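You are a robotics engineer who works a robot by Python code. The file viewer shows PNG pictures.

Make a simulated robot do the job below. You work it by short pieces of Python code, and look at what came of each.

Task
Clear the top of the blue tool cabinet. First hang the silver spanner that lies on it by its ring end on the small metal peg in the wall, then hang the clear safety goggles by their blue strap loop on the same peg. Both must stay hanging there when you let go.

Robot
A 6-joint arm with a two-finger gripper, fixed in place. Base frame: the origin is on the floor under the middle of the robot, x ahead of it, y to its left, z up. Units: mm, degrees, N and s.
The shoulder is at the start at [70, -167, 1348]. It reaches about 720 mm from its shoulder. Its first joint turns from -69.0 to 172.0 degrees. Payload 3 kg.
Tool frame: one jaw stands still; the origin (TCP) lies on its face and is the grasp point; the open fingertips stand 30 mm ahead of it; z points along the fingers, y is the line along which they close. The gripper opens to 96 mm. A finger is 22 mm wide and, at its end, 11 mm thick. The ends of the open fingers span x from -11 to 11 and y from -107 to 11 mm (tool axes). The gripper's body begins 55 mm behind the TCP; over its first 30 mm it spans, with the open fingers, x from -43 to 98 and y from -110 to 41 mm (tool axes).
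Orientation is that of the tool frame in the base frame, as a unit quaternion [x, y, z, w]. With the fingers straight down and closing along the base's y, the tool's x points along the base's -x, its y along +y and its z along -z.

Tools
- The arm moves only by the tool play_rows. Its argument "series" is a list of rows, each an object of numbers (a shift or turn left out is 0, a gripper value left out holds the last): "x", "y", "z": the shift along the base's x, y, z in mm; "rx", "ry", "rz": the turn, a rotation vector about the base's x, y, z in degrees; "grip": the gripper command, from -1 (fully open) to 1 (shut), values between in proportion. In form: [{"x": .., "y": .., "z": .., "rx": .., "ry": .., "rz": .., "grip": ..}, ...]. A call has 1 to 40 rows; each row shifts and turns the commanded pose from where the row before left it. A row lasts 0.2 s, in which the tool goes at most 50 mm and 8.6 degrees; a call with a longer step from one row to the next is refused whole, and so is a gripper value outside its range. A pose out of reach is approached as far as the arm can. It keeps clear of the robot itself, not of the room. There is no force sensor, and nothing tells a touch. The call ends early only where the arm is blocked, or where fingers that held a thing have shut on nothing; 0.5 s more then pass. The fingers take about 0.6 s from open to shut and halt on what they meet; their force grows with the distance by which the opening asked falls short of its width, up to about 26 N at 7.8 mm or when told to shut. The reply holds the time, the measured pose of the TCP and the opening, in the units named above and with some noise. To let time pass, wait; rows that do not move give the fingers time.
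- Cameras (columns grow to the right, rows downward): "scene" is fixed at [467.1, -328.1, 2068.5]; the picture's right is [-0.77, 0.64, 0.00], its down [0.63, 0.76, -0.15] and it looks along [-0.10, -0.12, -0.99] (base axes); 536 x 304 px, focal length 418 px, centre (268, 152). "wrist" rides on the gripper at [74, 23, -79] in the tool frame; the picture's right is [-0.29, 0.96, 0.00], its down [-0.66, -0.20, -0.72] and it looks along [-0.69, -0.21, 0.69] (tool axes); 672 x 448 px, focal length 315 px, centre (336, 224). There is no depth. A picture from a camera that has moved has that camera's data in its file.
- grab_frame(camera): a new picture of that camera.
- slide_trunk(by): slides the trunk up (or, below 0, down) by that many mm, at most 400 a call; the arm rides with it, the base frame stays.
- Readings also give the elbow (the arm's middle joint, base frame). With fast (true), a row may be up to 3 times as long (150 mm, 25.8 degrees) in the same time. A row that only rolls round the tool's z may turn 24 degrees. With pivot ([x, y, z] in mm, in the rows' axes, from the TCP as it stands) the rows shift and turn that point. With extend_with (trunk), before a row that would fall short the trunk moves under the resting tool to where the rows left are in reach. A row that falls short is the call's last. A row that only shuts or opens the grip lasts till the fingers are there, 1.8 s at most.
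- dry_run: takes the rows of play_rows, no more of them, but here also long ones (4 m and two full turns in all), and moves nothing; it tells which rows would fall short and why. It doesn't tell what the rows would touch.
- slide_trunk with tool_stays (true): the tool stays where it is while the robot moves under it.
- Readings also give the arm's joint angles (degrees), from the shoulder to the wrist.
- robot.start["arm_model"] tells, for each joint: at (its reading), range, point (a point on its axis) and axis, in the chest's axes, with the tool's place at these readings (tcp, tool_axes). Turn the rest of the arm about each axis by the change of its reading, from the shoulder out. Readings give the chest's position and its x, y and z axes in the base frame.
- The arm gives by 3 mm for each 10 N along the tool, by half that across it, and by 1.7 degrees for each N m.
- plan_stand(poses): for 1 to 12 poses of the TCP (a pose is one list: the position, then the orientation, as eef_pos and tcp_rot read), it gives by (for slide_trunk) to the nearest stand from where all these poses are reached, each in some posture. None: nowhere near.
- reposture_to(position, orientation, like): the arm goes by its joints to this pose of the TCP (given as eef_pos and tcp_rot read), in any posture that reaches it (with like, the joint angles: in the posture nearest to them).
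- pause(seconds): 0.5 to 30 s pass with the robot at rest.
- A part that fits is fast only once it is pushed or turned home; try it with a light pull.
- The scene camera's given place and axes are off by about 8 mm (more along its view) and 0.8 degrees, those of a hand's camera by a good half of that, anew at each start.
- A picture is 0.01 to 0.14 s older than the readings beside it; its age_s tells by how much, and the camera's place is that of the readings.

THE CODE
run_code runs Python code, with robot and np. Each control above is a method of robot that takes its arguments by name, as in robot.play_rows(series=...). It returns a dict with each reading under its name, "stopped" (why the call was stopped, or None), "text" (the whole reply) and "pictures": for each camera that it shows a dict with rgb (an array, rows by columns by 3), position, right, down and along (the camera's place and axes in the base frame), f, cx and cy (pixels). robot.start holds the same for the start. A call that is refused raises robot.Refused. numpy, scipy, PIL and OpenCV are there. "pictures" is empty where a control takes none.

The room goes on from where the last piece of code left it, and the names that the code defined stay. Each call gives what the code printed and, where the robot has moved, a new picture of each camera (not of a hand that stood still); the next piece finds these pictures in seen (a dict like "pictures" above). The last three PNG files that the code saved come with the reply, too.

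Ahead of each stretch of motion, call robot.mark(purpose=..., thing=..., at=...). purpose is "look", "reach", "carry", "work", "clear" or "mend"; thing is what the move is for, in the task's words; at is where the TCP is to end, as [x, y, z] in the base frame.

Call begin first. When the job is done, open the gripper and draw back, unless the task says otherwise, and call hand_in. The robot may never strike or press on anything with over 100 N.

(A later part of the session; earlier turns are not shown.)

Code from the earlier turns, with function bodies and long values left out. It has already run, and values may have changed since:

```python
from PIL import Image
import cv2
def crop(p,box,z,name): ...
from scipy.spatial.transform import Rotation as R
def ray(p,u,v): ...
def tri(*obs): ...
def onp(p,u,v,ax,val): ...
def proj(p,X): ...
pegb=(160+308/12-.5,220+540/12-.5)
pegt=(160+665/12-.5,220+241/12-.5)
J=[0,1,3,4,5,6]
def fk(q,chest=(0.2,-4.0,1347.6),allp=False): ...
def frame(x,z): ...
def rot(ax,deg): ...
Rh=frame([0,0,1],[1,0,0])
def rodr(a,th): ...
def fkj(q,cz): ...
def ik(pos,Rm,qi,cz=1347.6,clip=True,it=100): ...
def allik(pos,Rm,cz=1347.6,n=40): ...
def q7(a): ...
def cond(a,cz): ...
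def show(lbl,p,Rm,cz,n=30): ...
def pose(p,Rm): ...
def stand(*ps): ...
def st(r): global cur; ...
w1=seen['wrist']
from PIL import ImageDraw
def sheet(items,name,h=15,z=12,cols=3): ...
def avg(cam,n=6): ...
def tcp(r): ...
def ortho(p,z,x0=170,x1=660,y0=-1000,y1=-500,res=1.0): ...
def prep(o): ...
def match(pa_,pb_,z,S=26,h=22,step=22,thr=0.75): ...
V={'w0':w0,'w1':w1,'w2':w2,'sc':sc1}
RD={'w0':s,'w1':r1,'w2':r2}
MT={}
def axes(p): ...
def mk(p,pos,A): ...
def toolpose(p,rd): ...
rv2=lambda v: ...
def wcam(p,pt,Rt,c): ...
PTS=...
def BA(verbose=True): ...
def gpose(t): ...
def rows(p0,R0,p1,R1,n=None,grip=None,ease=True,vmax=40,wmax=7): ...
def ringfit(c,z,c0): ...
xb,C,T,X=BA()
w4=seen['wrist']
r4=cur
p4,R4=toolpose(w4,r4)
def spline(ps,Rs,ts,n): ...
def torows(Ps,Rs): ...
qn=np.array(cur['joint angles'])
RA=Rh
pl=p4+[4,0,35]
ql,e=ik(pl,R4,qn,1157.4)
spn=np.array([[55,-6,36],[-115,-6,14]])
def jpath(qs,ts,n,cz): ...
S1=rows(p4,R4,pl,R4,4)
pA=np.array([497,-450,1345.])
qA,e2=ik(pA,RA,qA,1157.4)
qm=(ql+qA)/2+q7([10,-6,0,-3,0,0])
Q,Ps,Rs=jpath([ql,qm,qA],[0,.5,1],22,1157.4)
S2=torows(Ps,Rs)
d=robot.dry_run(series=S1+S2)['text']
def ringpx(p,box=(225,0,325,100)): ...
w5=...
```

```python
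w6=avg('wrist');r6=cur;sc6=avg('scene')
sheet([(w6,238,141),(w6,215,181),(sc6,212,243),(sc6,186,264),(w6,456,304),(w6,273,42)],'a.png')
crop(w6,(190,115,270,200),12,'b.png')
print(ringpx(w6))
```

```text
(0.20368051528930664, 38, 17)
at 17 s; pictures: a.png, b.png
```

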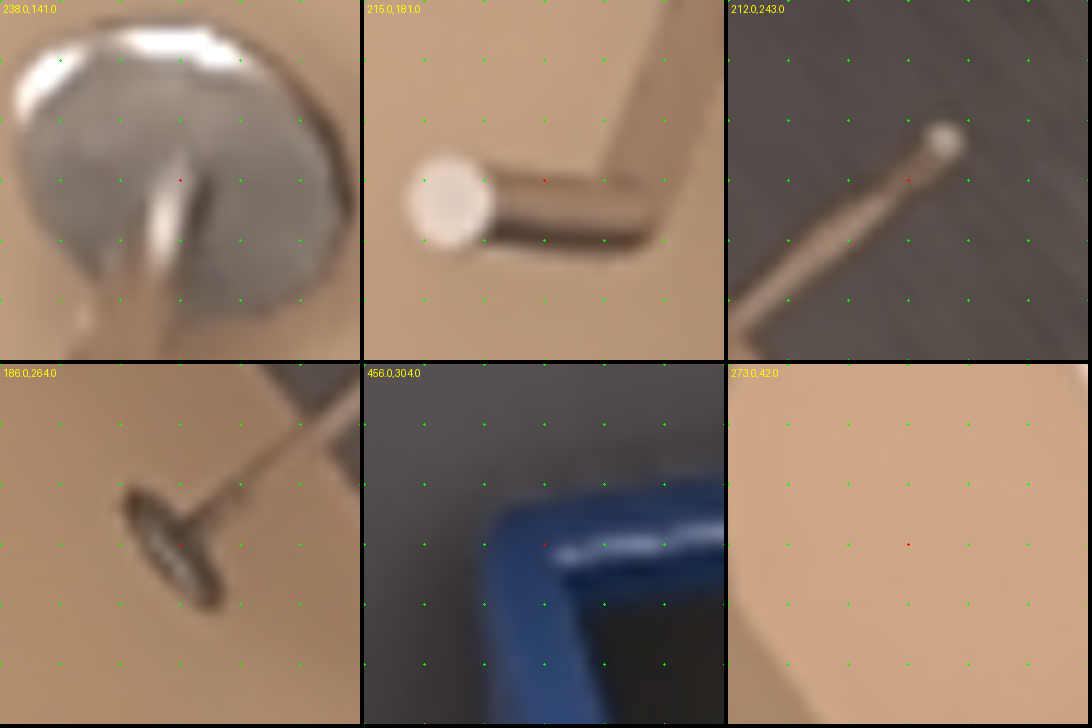

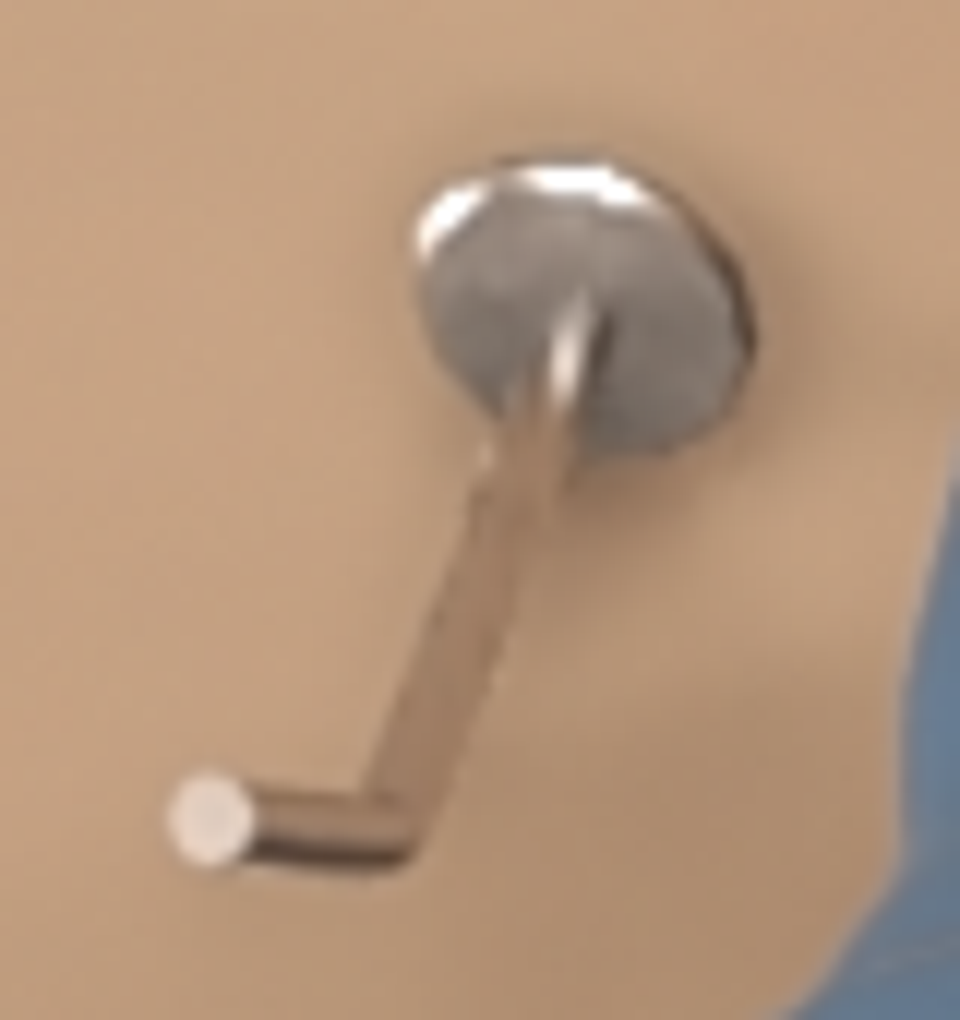

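```python
V['w6']=w6;RD['w6']=r6
PTS['c_wall']['w6']=(457,305)
PTS['tip']={'w6':(207.2,182.7),'sc':(215,239.7)}
PTS['root']={'w6':(238.3,140.3),'sc':(185.3,264.4)}
C['w6']=wcam(w6,*toolpose(w6,r6),xb[:6])
MT['w0','w6']=match(C['w0'],C['w6'],958.6,S=8,h=16,step=14);MT['sc','w6']=match(C['sc'],C['w6'],958.6,S=8,h=20,step=18)
xb,C,T,X=BA()
yp=X['tip'][1]
for nm,uv in dict(tip=(207.2,182.7),bend=(222,183.8),root=(237.8,141.3)).items(): print(nm,onp(C['w6'],*uv,1,yp))
c=C['w6'];print('dia',7.4*((X['tip']-c['position'])@c['along'])/c['f'])
p4b,R4b=T['w3'][0]+[0,0,-13.5],T['w3'][1]
ct=wcam(w4,np.zeros(3),np.eye(3),xb[:6])
for z in (966,967,968,969):
    a,b=ringfit(wcam(w4,p4b,R4b,xb[:6]),z,(272,-724));print(z,R4b.T@(a-p4b),b,ringfit(C['w3'],z,(274,-724))[1],ringfit(C['w2'],z,(274,-724))[1])
```

```text
11 [ 2.75 -2.03]
10 [ 3.38 -2.74]
rms 0.5353262442582611 wrist [-2.82 -0.24 -2.84  0.11 -0.06  0.1 ] [0.47 0.6  0.7  0.09 0.09 0.09] 
scene [ 1.65  2.5  11.84  0.11 -0.6   0.35] mat 958.997679707949 0.8860939510781267
w0 [ 0.19  0.22  0.19 -0.04  0.04  0.02] [ 356.83 -262.09 1326.39]
w1 [ 0.1   0.16 -0.49 -0.01  0.01 -0.04] [ 238.66 -677.87 1248.07]
w2 [ 0.15 -0.26 -0.22 -0.07  0.04  0.05] [ 238.92 -677.33 1059.54]
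w3 [-0.16 -0.07  0.86  0.03 -0.02 -0.05] [ 255.67 -678.67 1003.94]
w6 [-0.31 -0.08 -0.23  0.02  0.08  0.01] [ 495.76 -448.68 1343.2 ]
c_wall [ 640.75 -517.57  967.77] [1.24 0.78 1.59] {'w0': array([-0.2, -0.1]), 'w1': array([-0.15,  0.04]), 'sc': array([-0.37,  0.18]), 'w6': array([-0.15,  0.31])}
c_front [ 196.96 -518.89  968.25] [0.82 1.42 1.62] {'w1': array([-0.14, -0.01]), 'w2': array([-0.  , -0.01]), 'sc': array([ 0.27, -0.17])}
ring [ 273.33 -724.02  968.34] [0.92 0.69 2.9 ] {'w2': array([0.31, 0.02]), 'sc': array([-0.01, -0.09]), 'w3': array([-0.22, -0.  ])}
tip [ 576.05 -352.08 1313.23] [2.01 1.48 1.46] {'w6': array([-0.01,  0.01]), 'sc': array([-0.03, -0.01])}
root [ 646.53 -351.47 1300.72] [2.2  1.28 1.38] {'w6': array([ 0.1 , -0.08]), 'sc': array([0.28, 0.1 ])}
fing [array([-1.12, -0.31]), array([ 0.12, -0.18]), array([0.76, 0.2 ])]
tip [ 576.06 -352.08 1313.23]
bend [ 588.9  -352.08 1301.17]
root [ 643.4  -352.08 1301.49]
dia 4.850399142507164
966 [44.56 -7.02 30.38] 7.328248972026219 7.404135629000656 7.323640562511681
967 [44.8  -6.76 29.4 ] 7.26754194837601 7.348002373322377 7.286331672721773
968 [45.03 -6.5  28.42] 7.2050263893271955 7.295418439538035 7.2457625102072285
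969 [45.26 -6.24 27.44] 7.137105903242725 7.234665707874667 7.200148589452598
at 17 s; pictures: none, as the robot has not moved
```

```python
RING=np.array([44.5,-6.4,32.5])   # ring's mid-plane centre, tool frame
def Rp(a): return rot([0,1,0],a-7.5)@Rh   # a: ring axis below horizontal
def rpose(c,a): Rm=Rp(a);return np.array(c,float)-Rm@RING,Rm
tip=X['tip'].copy();bend=np.array([588.9,tip[1],1301.2]);e1=(tip-bend)/np.linalg.norm(tip-bend)
q=np.array(cur['joint angles'])
for c_,a in [(tip+e1*24,38),(tip,38),(bend,22),(bend+[15,0,0],8),(bend+[48,0,-4],0)]:
    p,Rm=rpose(c_,a);q,e=ik(p,Rm,q,1158);print(p,q[J].round(),round(e,1),cond(q[J],1158))
pB,RB=rpose(tip+e1*24,38)
S1=rows(*T['w6'],pB,RB,9)
d=robot.dry_run(series=S1)['text'];print(d)
if d.startswith('every'):
    robot.mark(purpose='carry',thing='silver spanner',at=[float(v) for v in pB])
    r=robot.play_rows(series=S1);st(r)
```

```text
[ 507.94 -358.48 1307.79] [  81.   47.   80. -135.  104.   -8.] 0.0 84
[ 525.46 -358.48 1291.39] [  78.   47.   79. -135.  100.   -8.] 0.0 85
[ 546.29 -358.48 1266.25] [  57.   57.   89. -123.   71.   -1.] 0.0 74
[ 571.01 -358.48 1256.99] [  46.   58.   90. -121.   46.   -0.] 0.0 76
[ 610.49 -358.48 1248.84] [  47.   48.   81. -122.   34.  -12.] 0.0 56
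every row is in reach
{'stopped': None, 't': 18.9, 'eef_pos': [508.6, -357.2, 1308.1], 'tcp_rot': [0.868, 0.0, 0.496, 0.0], 'gripper_width': 11.8, 'joint angles': [81.0, 46.8, 0.0, 80.2, -135.5, 104.6, -7.5], 'chest position': [2.2, -2.8, 1158.0]}
at 19 s; pictures: scene, wrist
```

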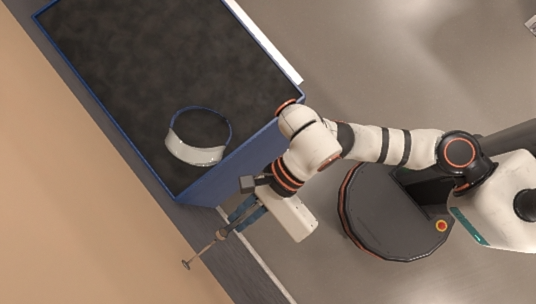

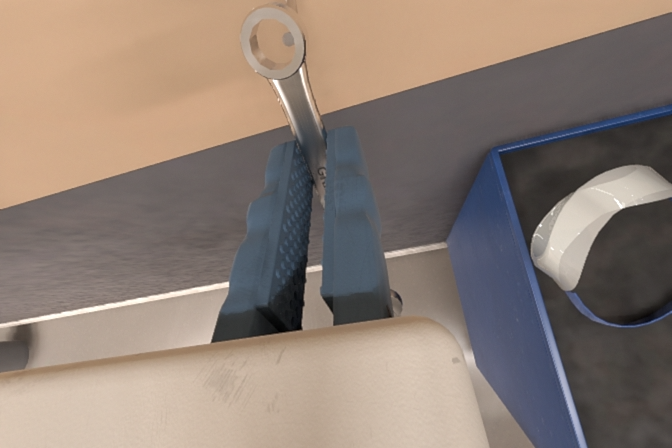

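```python
w7=avg('wrist');r7=cur;sc7=avg('scene')
V['w7']=w7;RD['w7']=r7;T['w7']=toolpose(w7,r7);C['w7']=wcam(w7,*T['w7'],xb[:6])
print(proj(C['w7'],tip),proj(C['w7'],bend),proj(C['w7'],X['c_wall']))
UT=np.array([np.cos(np.radians(7.5)),0,np.sin(np.radians(7.5))]);NT=np.array([-UT[2],0,UT[0]])
def circ(c,r): a=np.radians(np.arange(0,360,10));return c+r*(np.outer(np.cos(a),UT)+np.outer(np.sin(a),[0,1,0]))
def over(c,box,z,sets,name):
    im=Image.fromarray(np.asarray(c['rgb']).astype(np.uint8)).crop(box);im=im.resize((im.width*z,im.height*z),Image.BICUBIC);d=ImageDraw.Draw(im)
    for Pw,col in sets:
        for uu,vv in np.atleast_2d(proj(c,Pw)):
            x,y=(uu+.5-box[0])*z,(vv+.5-box[1])*z;d.ellipse((x-2,y-2,x+2,y+2),fill=col)
    im.save(name)
pt,Rt=T['w7']
over(C['w7'],(230,0,320,90),10,[(pt+circ(RING-4.3*NT,7.2)@Rt.T,'red'),(pt+circ(RING+4.3*NT,7.2)@Rt.T,'blue'),(np.linspace(tip,bend,4),'green')],'a.png')
sheet([(w7,*proj(C['w7'],X['c_wall']).round()),(w7,289,40),(sc7,218,238)],'b.png')
print(proj(C['sc'],pt+Rt@RING))
```

```text
[291.84  37.25] [299.12  34.2 ] [496.64 150.93]
[221.77 234.39]
at 19 s; pictures: a.png, b.png
```

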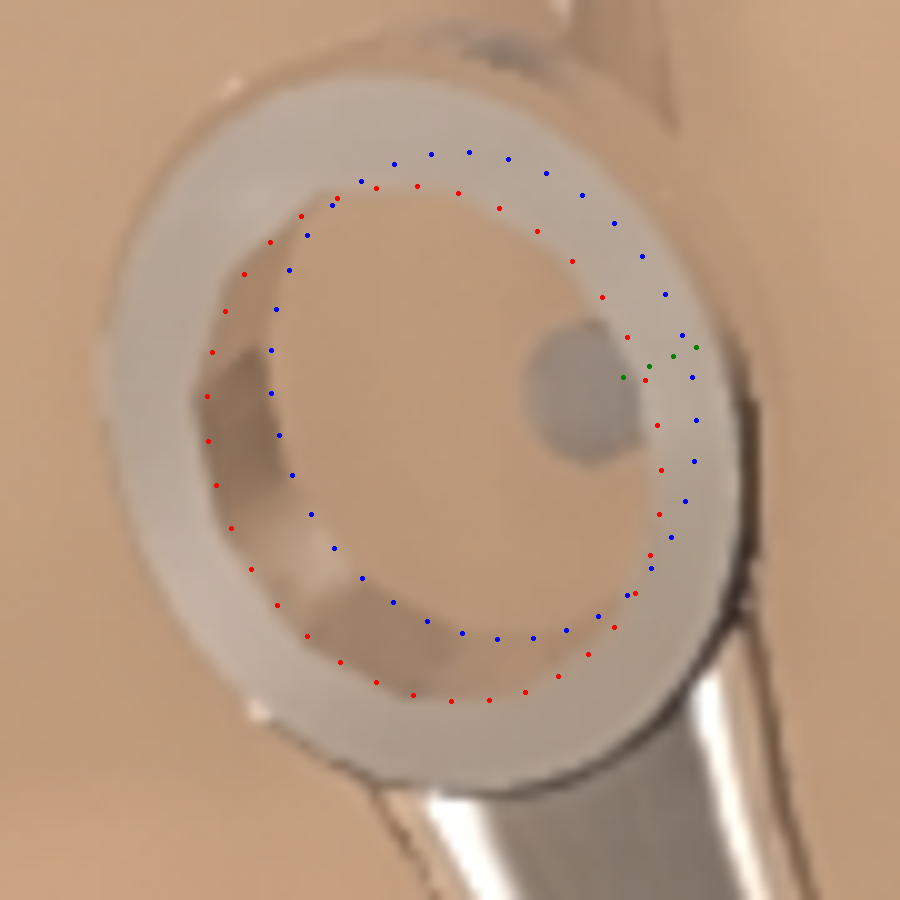

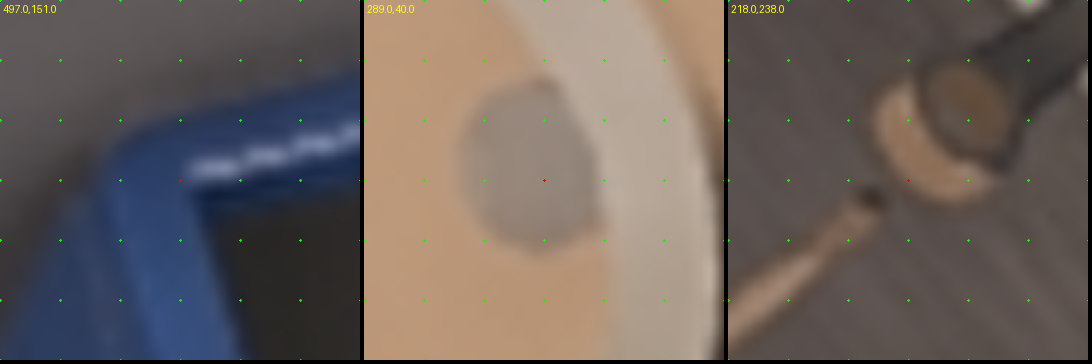

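```python
PTS['tip']['w7']=(288.4,38.7);PTS['c_wall']['w7']=(497.4,150.8)
MT['w0','w7']=match(C['w0'],C['w7'],959,S=8,h=16,step=18);MT['w1','w7']=match(C['w1'],C['w7'],959,S=8,h=16,step=18)
xb,C,T,X=BA()
tip=X['tip'].copy();bend=onp(C['w6'],222,183.8,1,tip[1]);root=onp(C['w6'],238.3,140.3,1,tip[1]);e1=(tip-bend)/np.linalg.norm(tip-bend)
pt,Rt=T['w7'];c0=pt+Rt@RING;print('tip',tip,'bend',bend,'root',root,'ring',c0,'off',c0-tip-e1*((c0-tip)@e1))
# clearance optimisation of the ring path in the x-z plane
pegl=np.r_[np.linspace(tip,bend,40),np.linspace(bend,root,120)][:,[0,2]]
def clear(c,a):
    a=np.radians(a);n=np.array([np.cos(a),-np.sin(a)]);v=np.array([np.sin(a),np.cos(a)])
    pts=np.array([c+n*t+v*sg*7.0 for t in np.linspace(-4.5,4.5,10) for sg in(-1,1)])
    return np.linalg.norm(pts[:,None]-pegl[None],axis=2).min()-2.4
way=[(tip+e1*17,40),(tip+e1*10,42),(tip+e1*5,43),(tip,43),(tip-e1*5,42),(bend+e1*8,38),(bend+e1*4.5,32),(bend+e1*1.5+[0,0,.4],26),(bend+[1.8,0,.8],19),(bend+[5,0,.2],13),(bend+[10,0,0],7),(bend+[18,0,0],3),(bend+[28,0,0],0)]
for c_,a in way: print(c_,a,round(clear(c_[[0,2]],a),1))
```

```text
8 [-0.49 -0.04]
6 [-0.27 -0.98]
rms 0.534240651108109 wrist [-2.77  0.09 -2.97  0.16 -0.05  0.12] [0.45 0.57 0.67 0.07 0.08 0.08] 
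scene [ 4.22  5.18 11.92 -0.01 -0.47  0.33] mat 959.2227181736155 0.8611409843459376
w0 [ 0.28  0.24  0.11 -0.03  0.05  0.04] [ 356.92 -262.07 1326.31]
w1 [-0.04  0.17 -0.42 -0.    0.02 -0.05] [ 238.52 -677.87 1248.14]
w2 [ 0.13 -0.26 -0.2  -0.07  0.04  0.05] [ 238.9  -677.33 1059.57]
w3 [-0.12 -0.06  0.88  0.02 -0.01 -0.05] [ 255.71 -678.65 1003.95]
w6 [-0.56  0.08 -0.2  -0.01  0.07  0.01] [ 495.51 -448.52 1343.23]
w7 [ 0.21 -0.23 -0.04  0.05  0.01  0.02] [ 508.35 -357.86 1308.08]
c_wall [ 640.62 -517.76  968.21] [1.07 0.71 1.46] {'w0': array([-0.32,  0.02]), 'w1': array([-0.09,  0.04]), 'sc': array([-0.44,  0.03]), 'w6': array([0.01, 0.15]), 'w7': array([-0.28,  0.11])}
c_front [ 196.82 -518.83  968.29] [0.8  1.39 1.61] {'w1': array([-0.12, -0.  ]), 'w2': array([-0.01, -0.02]), 'sc': array([ 0.23, -0.16])}
ring [ 273.14 -724.12  968.65] [0.92 0.68 2.88] {'w2': array([0.3 , 0.01]), 'sc': array([-0.01, -0.09]), 'w3': array([-0.21,  0.  ])}
tip [ 577.17 -350.75 1312.29] [1.45 0.88 1.28] {'w6': array([-0.14,  0.13]), 'sc': array([0.03, 0.23]), 'w7': array([ 0.12, -0.07])}
root [ 647.46 -350.65 1300.18] [1.87 1.06 1.32] {'w6': array([ 0.09, -0.07]), 'sc': array([0.23, 0.08])}
fing [array([-1.55, -0.19]), array([ 0.16, -0.22]), array([0.74, 0.11])]
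tip [ 577.17 -350.75 1312.29] bend [ 590.35 -350.75 1300.06] root [ 647.06 -350.75 1300.34] ring [ 558.94 -351.38 1329.89] off [ 0.33 -0.62  0.35]
[ 564.72 -350.75 1323.86] 40 11.5
[ 569.85 -350.75 1319.1 ] 42 6.4
[ 573.51 -350.75 1315.69] 43 4.6
[ 577.17 -350.75 1312.29] 43 4.6
[ 580.84 -350.75 1308.89] 42 4.5
[ 584.48 -350.75 1305.5 ] 38 4.2
[ 587.05 -350.75 1303.12] 32 3.6
[ 589.25 -350.75 1301.48] 26 3.3
[ 592.15 -350.75 1300.86] 19 3.3
[ 595.35 -350.75 1300.26] 13 3.3
[ 600.35 -350.75 1300.06] 7 3.9
[ 608.35 -350.75 1300.06] 3 4.2
[ 618.35 -350.75 1300.06] 0 4.4
at 19 s; pictures: none, as the robot has not moved
```

```python
def wayrows(p0,R0,way):
    L=[(p0,R0)]+[rpose(*w) for w in way];return torows(np.array([l[0] for l in L]),np.array([l[1] for l in L])),L[-1]
S1,last=wayrows(pt,Rt,[(tip+e1*20,39),(tip+e1*14,40),(tip+e1*8,41),(tip+e1*3,41),(tip-e1*1.5,41),(tip-e1*4.5,41)])
robot.mark(purpose='carry',thing='silver spanner',at=[float(v) for v in last[0]])
r=robot.play_rows(series=S1);st(r);print(last[0])
w8=avg('wrist',3);r8=r;T['w8']=toolpose(w8,r8);C['w8']=wcam(w8,*T['w8'],xb[:6]);pt,Rt=T['w8']
over(C['w8'],(230,0,320,90),10,[(pt+circ(RING-4.3*NT,7.2)@Rt.T,'red'),(pt+Rt@(RING-4.3*NT),'red'),(np.linspace(tip,bend,4),'green')],'a.png')
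```

```text
{'stopped': None, 't': 20.8, 'eef_pos': [529.3, -357.2, 1290.4], 'tcp_rot': [0.879, -0.001, 0.476, -0.002], 'gripper_width': 11.8, 'joint angles': [80.2, 44.2, 0.0, 76.9, -138.6, 103.6, -9.3], 'chest position': [2.3, -2.8, 1158.0]}
[ 528.81 -357.15 1290.06]
at 21 s; pictures: scene, wrist, a.png
```

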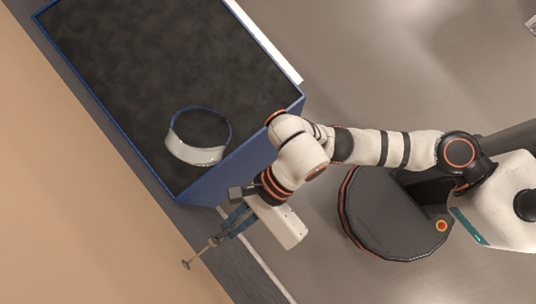

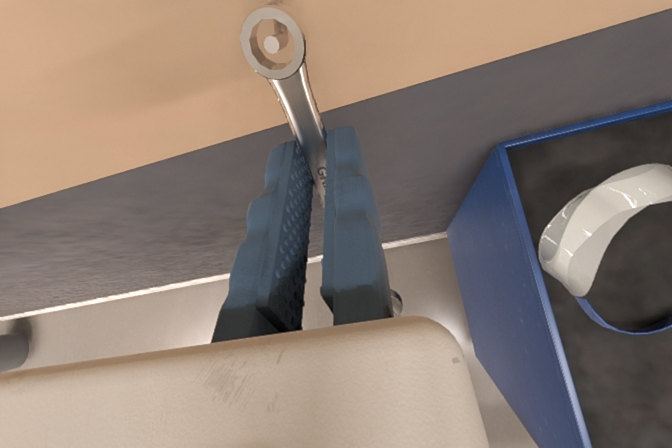

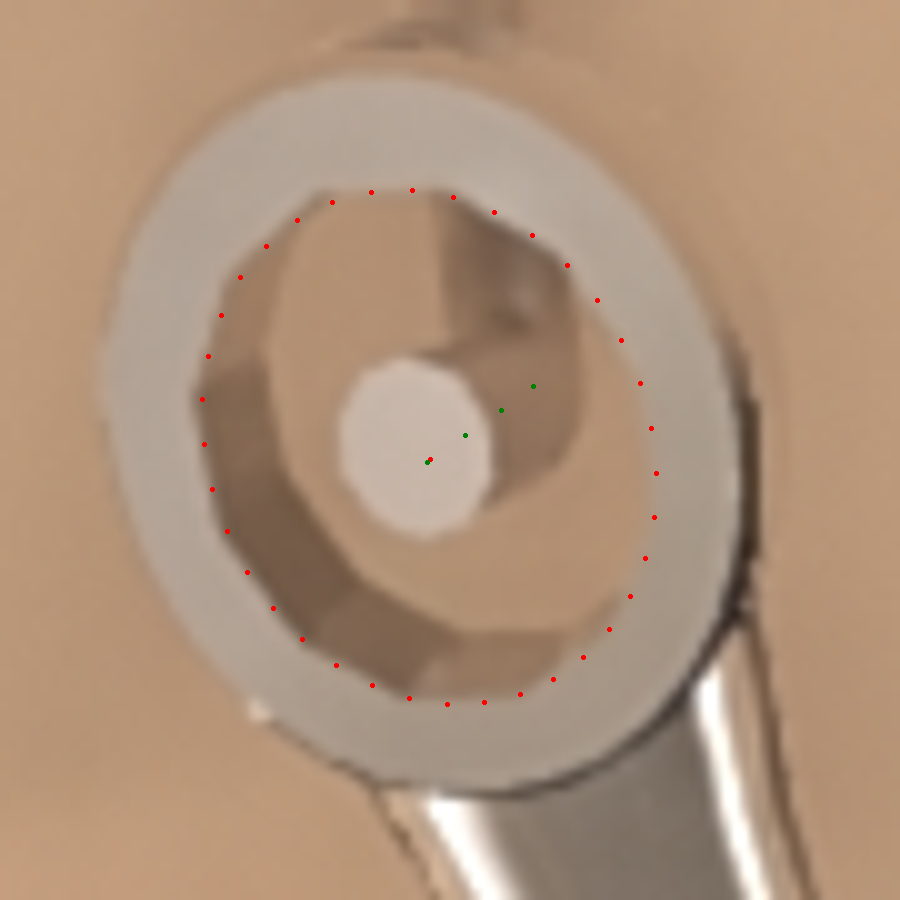

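```python
o=np.array([0,0.3,0.3])
way=[(bend+e1*11,39),(bend+e1*8,36),(bend+e1*5,32),(bend+e1*2.5+[0,0,.2],28),(bend+[-.2,0,1.1],23.5),(bend+[1.8,0,.8],19),(bend+[4.5,0,.3],15),(bend+[8.5,0,0],11),(bend+[14,0,0],7.5),(bend+[21,0,0],4.5),(bend+[29,0,0],2.3),(bend+[36,0,0],1),(bend+[42,0,0],.3),(bend+[45,0,-0.8],0)]
S1,last2=wayrows(*last,[(c_+o,a) for c_,a in way])
d=robot.dry_run(series=S1)['text'];print(d)
if d.startswith('every'):
    last=last2
    robot.mark(purpose='carry',thing='silver spanner',at=[float(v) for v in last[0]])
    r=robot.play_rows(series=S1);st(r);print(last[0])
    w9=avg('wrist',3);r9=r;T['w9']=toolpose(w9,r9);C['w9']=wcam(w9,*T['w9'],xb[:6]);pt,Rt=T['w9']
    over(C['w9'],(200,0,340,100),8,[(pt+circ(RING-4.3*NT,7.2)@Rt.T,'red'),(pt+Rt@(RING-4.3*NT),'red'),(np.linspace(root,bend,12),'green')],'a.png');print(pt+Rt@RING)
```

```text
every row is in reach
{'stopped': None, 't': 24.0, 'eef_pos': [607.9, -356.6, 1252.5], 'tcp_rot': [0.658, 0.0, 0.753, -0.001], 'gripper_width': 11.8, 'joint angles': [46.9, 48.5, 0.0, 82.5, -123.4, 34.6, -10.1], 'chest position': [2.5, -2.8, 1158.0]}
[ 608.93 -356.85 1251.19]
[ 634.9  -350.08 1300.3 ]
at 24 s; pictures: scene, wrist, a.png
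```

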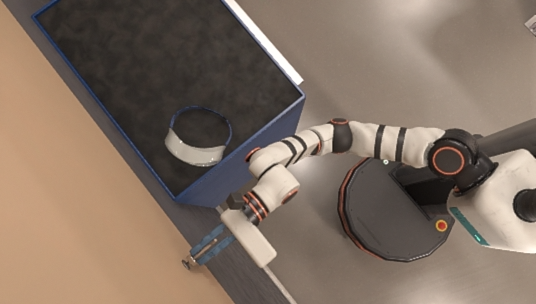

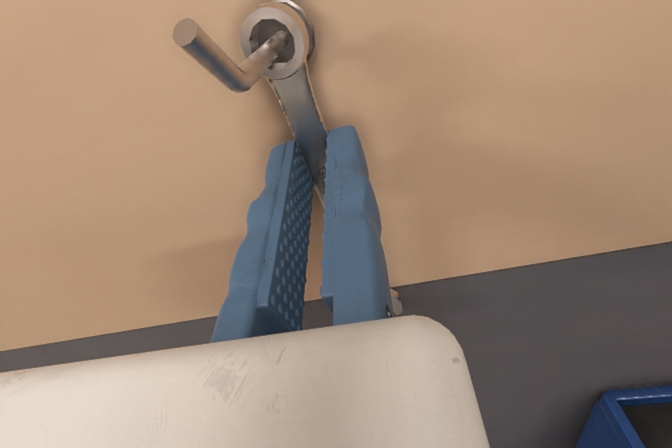

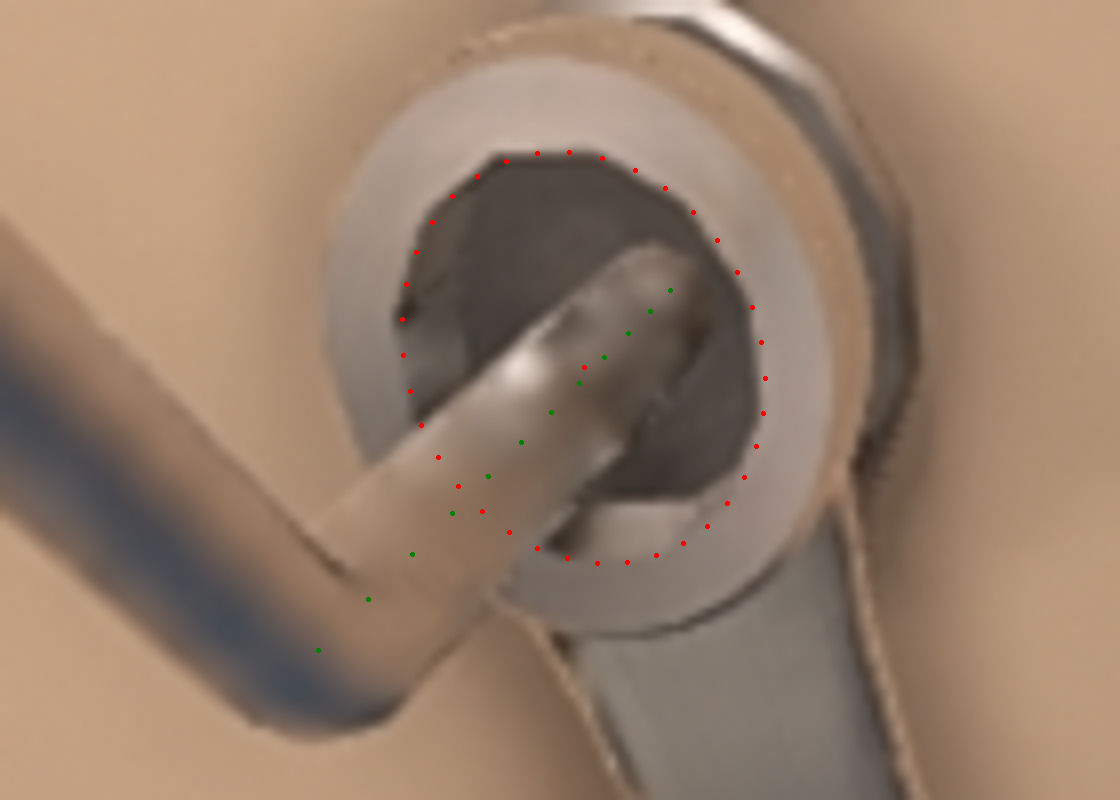

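```python
def og(c,z):
    im=Image.fromarray(np.clip(ortho(c,z,380,600,-720,-500,0.5)*1.2,0,255).astype(np.uint8));d=ImageDraw.Draw(im)
    for x in range(400,600,20):
        for y in range(-700,-500,20): d.ellipse(((x-380)*2-1,(y+720)*2-1,(x-380)*2+1,(y+720)*2+1),fill='red' if x%100==0 and y%100==0 else 'green')
    return np.asarray(im)
for z,nm in ((1000,'a.png'),(1020,'b.png')):
    Image.fromarray(np.vstack([np.hstack([og(C[k],z) for k in ks]) for ks in(('w0','w1','sc'),('w6','w7','w2'))])).save(nm)
crop(w1,(30,40,240,220),5,'c.png')
```

```text
at 24 s; pictures: a.png, b.png, c.png
```

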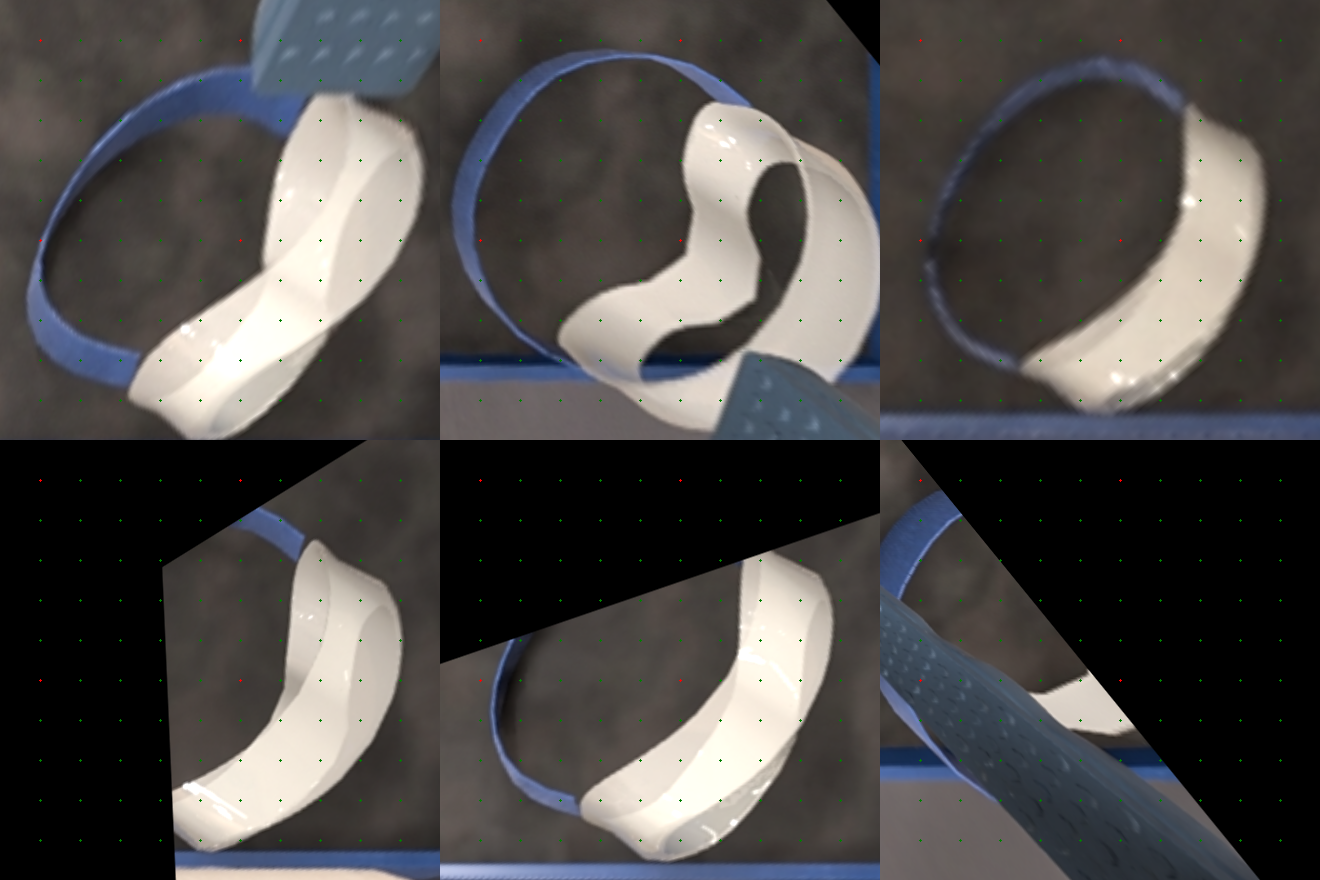

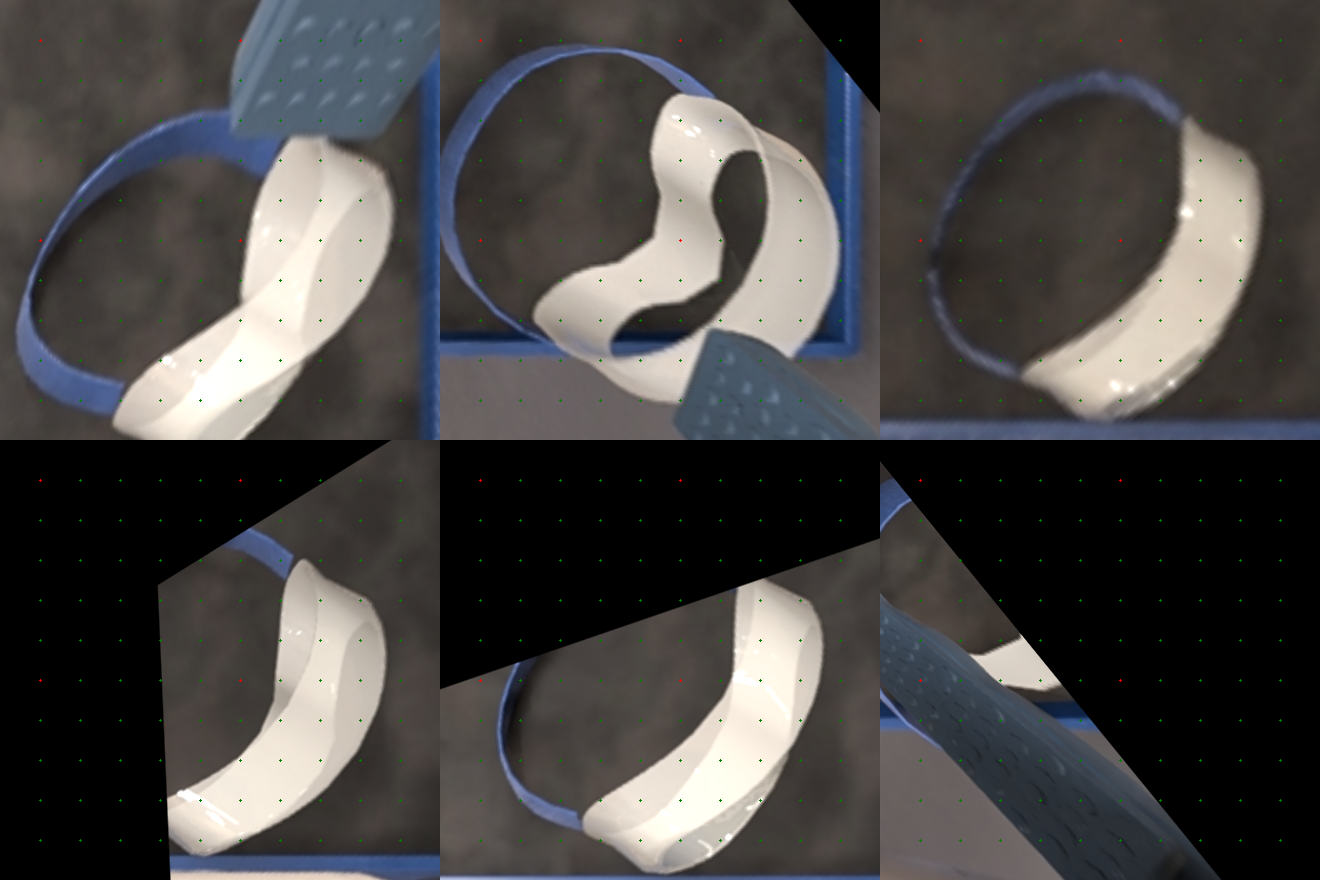

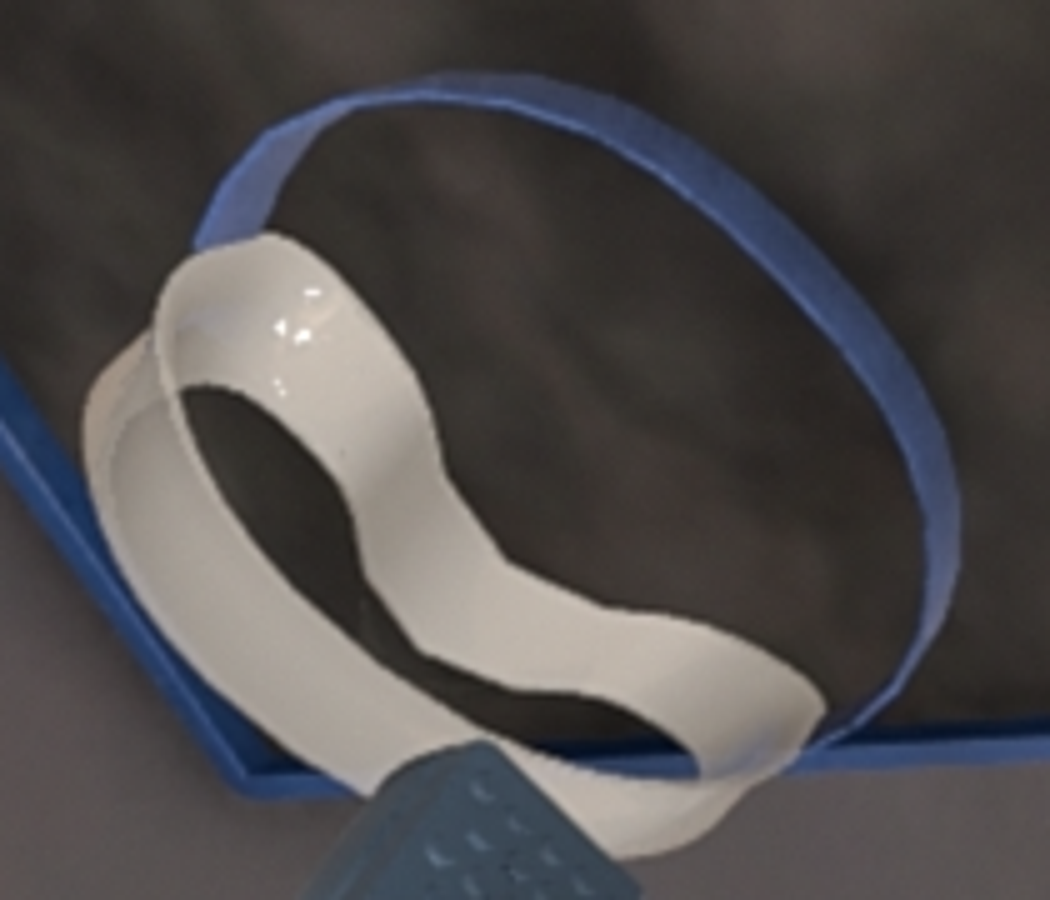

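```python
# space carving of strap and body
def masks(c):
    g=np.asarray(c['rgb']).astype(np.float32)
    return ((g[...,2]-g[...,0])>10).astype(np.float32),((g.mean(2)>112)&(g[...,0]>g[...,2])).astype(np.float32)
gx,gy,gz=np.meshgrid(np.arange(390,590,1.),np.arange(-700,-510,1.),np.arange(962,1040,1.),indexing='ij');G=np.c_[gx.ravel(),gy.ravel(),gz.ravel()]
okS=np.ones(len(G),bool);okB=okS.copy()
from scipy.ndimage import map_coordinates,binary_fill_holes
for k in ('w0','w1','sc','w6','w7','w8','w2','w3'):
    mS,mB=masks(C[k]);uv=proj(C[k],G);out=(uv[:,0]<0)|(uv[:,0]>mS.shape[1]-1)|(uv[:,1]<0)|(uv[:,1]>mS.shape[0]-1)
    a=map_coordinates(mS,[uv[:,1],uv[:,0]],order=1);b=map_coordinates(mB,[uv[:,1],uv[:,0]],order=1)
    okS&=out|((a+(b if k!='sc' else 0))>0.3)
    if k in('w0','sc','w6','w7','w8'): okB&=out|(b>0.5)
f=np.array([0.841,0.541,0]);f/=np.linalg.norm(f);l=np.cross(f,[0,0,1]);g0=np.array([491.5,-602.5,0])
GS=(G[okS]-g0)@np.c_[f,l,[0,0,1]];GB=(G[okB]-g0)@np.c_[f,l,[0,0,1]]
for lv in range(-70,71,10):
    a=GS[(abs(GS[:,1]-lv)<2)&(GS[:,0]<-20)];b=GB[abs(GB[:,1]-lv)<1.5]
    print(lv,'strap f,z',(a.min(0)[[0,2]].round(1),a.max(0)[[0,2]].round(1)) if len(a) else None,'body',(b.min(0)[[0,2]].round(1),b.max(0)[[0,2]].round(1)) if len(b) else None)
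b=GB[abs(GB[:,1])<3]
for z in range(975,1040,5):
    a=b[b[:,2]==z];print(z,(a[:,0].min().round(1),a[:,0].max().round(1)) if len(a) else None)
print(GS[:,1].min(),GS[:,1].max(),GB[:,1].min(),GB[:,1].max())
```

```text
-70 strap f,z (array([-59., 964.]), array([-49.6, 997. ])) body (array([  0.7, 968. ]), array([  49.5, 1039. ]))
-60 strap f,z None body (array([  0.5, 962. ]), array([  55.7, 1039. ]))
-50 strap f,z None body (array([  6.2, 962. ]), array([  61.8, 1039. ]))
-40 strap f,z None body (array([ 18.6, 962. ]), array([  66.6, 1039. ]))
-30 strap f,z None body (array([ 23.8, 962. ]), array([  70.4, 1039. ]))
-20 strap f,z (array([-85., 962.]), array([-78.4, 981. ])) body (array([ 28.6, 962. ]), array([  72., 1039.]))
-10 strap f,z (array([-86.8, 962. ]), array([-79.1, 981. ])) body (array([ 31., 962.]), array([  73.2, 1039. ]))
0 strap f,z (array([-88.4, 962. ]), array([-79.2, 981. ])) body (array([ 30.1, 962. ]), array([  73.9, 1039. ]))
10 strap f,z (array([-88.2, 962. ]), array([-79., 981.])) body (array([ 29.7, 962. ]), array([  73., 1039.]))
20 strap f,z (array([-87.5, 962. ]), array([-77.7, 982. ])) body (array([ 28.5, 962. ]), array([  71.5, 1039. ]))
30 strap f,z (array([-86.2, 962. ]), array([-75.6, 983. ])) body (array([ 25.3, 962. ]), array([  69.4, 1039. ]))
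40 strap f,z (array([-83.6, 962. ]), array([-72.1, 986. ])) body (array([ 20.5, 962. ]), array([  66., 1039.]))
50 strap f,z (array([-79.2, 962. ]), array([-66.1, 988. ])) body (array([ 14., 962.]), array([  64.2, 1036. ]))
60 strap f,z (array([-72.7, 964. ]), array([ -20.8, 1039. ])) body (array([ 10.3, 962. ]), array([  57.7, 1028. ]))
70 strap f,z (array([-61.2, 968. ]), array([ -20.1, 1037. ])) body (array([  4.6, 962. ]), array([  53.4, 1020. ]))
975 (np.float64(33.2), np.float64(72.6))
980 (np.float64(32.8), np.float64(72.9))
985 (np.float64(32.9), np.float64(72.0))
990 (np.float64(32.1), np.float64(70.6))
995 (np.float64(31.5), np.float64(71.7))
1000 (np.float64(31.0), np.float64(73.1))
1005 (np.float64(30.4), np.float64(72.5))
1010 (np.float64(30.6), np.float64(73.4))
1015 (np.float64(31.5), np.float64(73.6))
1020 (np.float64(32.0), np.float64(73.3))
1025 (np.float64(32.4), np.float64(73.4))
1030 (np.float64(33.2), np.float64(73.9))
1035 (np.float64(34.3), np.float64(73.3))
-125.37338211689054 89.37169807839538 -83.1745803320396 86.07163537660837
at 24 s; pictures: none, as the robot has not moved
```

```python
def side(c,lv,f0=-100,f1=90,z0=945,z1=1060,res=0.33):
    F,Z=np.meshgrid(np.arange(f0,f1,res),np.arange(z1,z0,-res));Pw=g0+np.outer(F.ravel(),f)+lv*l+np.outer(Z.ravel(),[0,0,1])
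    uv=proj(c,Pw).astype(np.float32);im=Image.fromarray(cv2.remap(np.asarray(c['rgb']).astype(np.uint8),uv[:,0].reshape(F.shape),uv[:,1].reshape(F.shape),cv2.INTER_CUBIC));d=ImageDraw.Draw(im)
    for a in range(-100,90,10):
        for z in range(950,1060,10):
            x,y=(a-f0)/res,(z1-z)/res;d.ellipse((x-1,y-1,x+1,y+1),fill='red' if a%50==0 and z%50==0 else 'green')
    return np.asarray(im)
Image.fromarray(np.vstack([np.hstack([side(C[k],3) for k in ks]) for ks in(('w0','w1'),('w6','w7'),('w2','w3'))])).save('a.png')
Image.fromarray(np.vstack([np.hstack([side(C[k],3,10,90,970,1060,0.16) for k in ks]) for ks in(('w0','w1'),('w6','w8'))])).save('b.png')
```

```text
at 24 s; pictures: a.png, b.png
```

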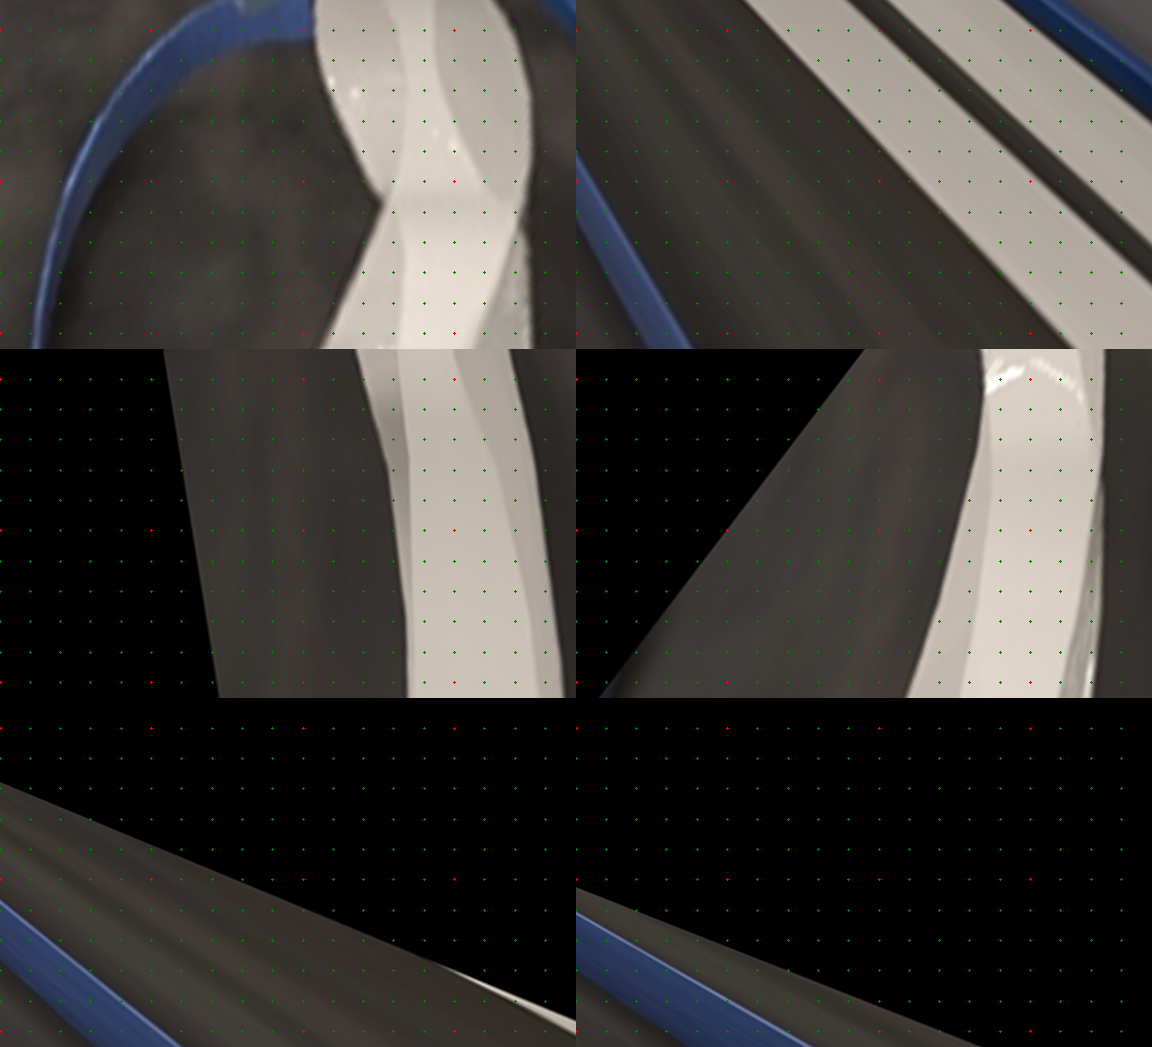

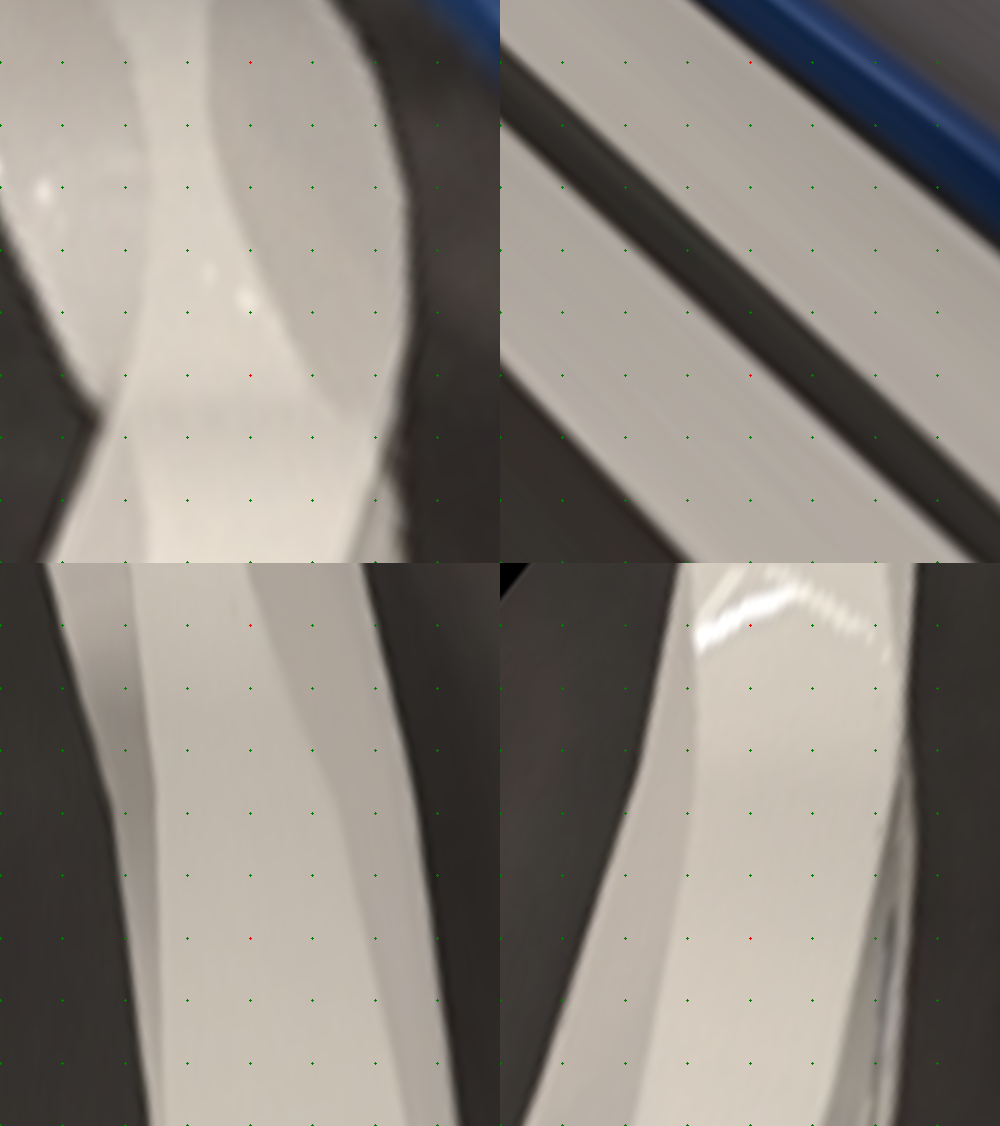

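```python
from scipy.interpolate import CubicSpline
TH=np.array([0,25,50,75,105.])
def strap(x,n=71):
    th=np.linspace(-105,105,n);sp=lambda v:CubicSpline(np.r_[-TH[:0:-1],TH],np.r_[v[:0:-1],v])(th)
    r_,z_,le=sp(x[0:5]),sp(x[5:10]),np.radians(sp(x[10:15]));a=np.radians(th+x[15])
    c=g0+l*x[16]-20*f+np.outer(-r_*np.cos(a),f)+np.outer(r_*np.sin(a),l);t=np.gradient(c,axis=0);t/=np.linalg.norm(t,axis=1)[:,None]
    nr=np.cross(t,[0,0,1]);nr*=np.sign(nr[n//2]@-f);c[:,2]=z_
    up=nr*np.sin(le)[:,None]+np.outer(np.cos(le),[0,0,1]);return c,up,nr,t,th
views={}
for k in ('w0','w1','sc','w2','w3','w7','w8'):
    c=C[k];g=np.asarray(c['rgb']).astype(np.float32);b=np.clip(((g[...,2]-g[...,0])+6)/(45 if k!='sc' else 40),0,1)
    body=cv2.dilate(((g.mean(2)>112)&(g[...,0]>g[...,2])).astype(np.uint8),np.ones((5,5)))>0
    fing=cv2.dilate(cv2.erode((((g[...,1]-g[...,0])>0.48*(g[...,2]-g[...,0]))&(g[...,2]-g[...,0]>6)).astype(np.uint8),np.ones((5,5))),np.ones((11,11)))>0
    wgt=~(body|fing);vv,uu=np.mgrid[:b.shape[0],:b.shape[1]]
    d=c['along']+((uu-c['cx'])/c['f'])[...,None]*c['right']+((vv-c['cy'])/c['f'])[...,None]*c['down'];Pm=c['position']+d*((959-c['position'][2])/d[...,2:])
    wgt&=(Pm[...,1]<-522)&(Pm[...,0]>370)&(Pm[...,0]<630)&(Pm[...,1]>-760)
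    ys,xs=np.where(wgt);bx=(xs.min(),ys.min(),xs.max()+1,ys.max()+1);views[k]=(b[bx[1]:bx[3],bx[0]:bx[2]],wgt[bx[1]:bx[3],bx[0]:bx[2]],bx)
def rend(x,k,ss=3):
    c,up,nr,t,th=strap(x,43);b,w,bx=views[k];im=np.zeros((b.shape[0]*ss,b.shape[1]*ss),np.uint8)
    U=np.array([(proj(C[k],c+up*x[17]/2*a+nr*x[18]/2*d)-bx[:2]+.5)*ss-.5 for a in(-1,1) for d in(-1,1)])
    for i in range(42): cv2.fillConvexPoly(im,cv2.convexHull((U[:,i:i+2].reshape(-1,2)*16).astype(np.int32)),255,cv2.LINE_8,4)
    return cv2.resize(im.astype(np.float32)/255,b.shape[::-1],interpolation=cv2.INTER_AREA)
def fres(x,sg): return np.concatenate([cv2.GaussianBlur((rend(x,k)-views[k][0])*views[k][1],(0,0),sg)[::2,::2].ravel()*(0.4 if k in('w2','w3') else 1) for k in views]+[x[10:15]/40])
xs_=np.array([64,68,76,80,76,970,972,978,987,998,0,0,0,0,0,0,3,19,2.5],float);stp=np.r_[[.7]*10,[3]*5,1,.7,.7,.5]
for sg in (3,3,2,2,1.2,1.2,1.2):
    r0=fres(xs_,sg);Jm=np.array([(fres(xs_+np.eye(19)[i]*stp[i],sg)-fres(xs_-np.eye(19)[i]*stp[i],sg))/2 for i in range(19)]).T
    xs_-=stp*np.linalg.solve(Jm.T@Jm+1e-3*np.eye(19),Jm.T@r0)
print((r0**2).sum(),xs_)
c,up,nr,t,th=strap(xs_)
over(C['w1'],(30,40,240,220),5,[(c+up*xs_[17]/2,'red'),(c-up*xs_[17]/2,'yellow')],'a.png')
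over(C['w0'],(85,90,225,230),7,[(c+up*xs_[17]/2,'red'),(c-up*xs_[17]/2,'yellow')],'b.png')
Image.fromarray(np.clip(w5['rgb'][130:380,:200]*2.0,0,255).astype(np.uint8)).resize((800,1000),Image.BICUBIC).save('c.png')
```

```text
163.44073753985168 [ 63.95  68.05  74.92  80.08  77.11 970.33 971.69 977.04 986.91 996.8
  -4.18  -6.9   -1.81  -0.6   -0.28  -0.91  -0.53  19.19   1.97]
at 24 s; pictures: a.png, b.png, c.png
```

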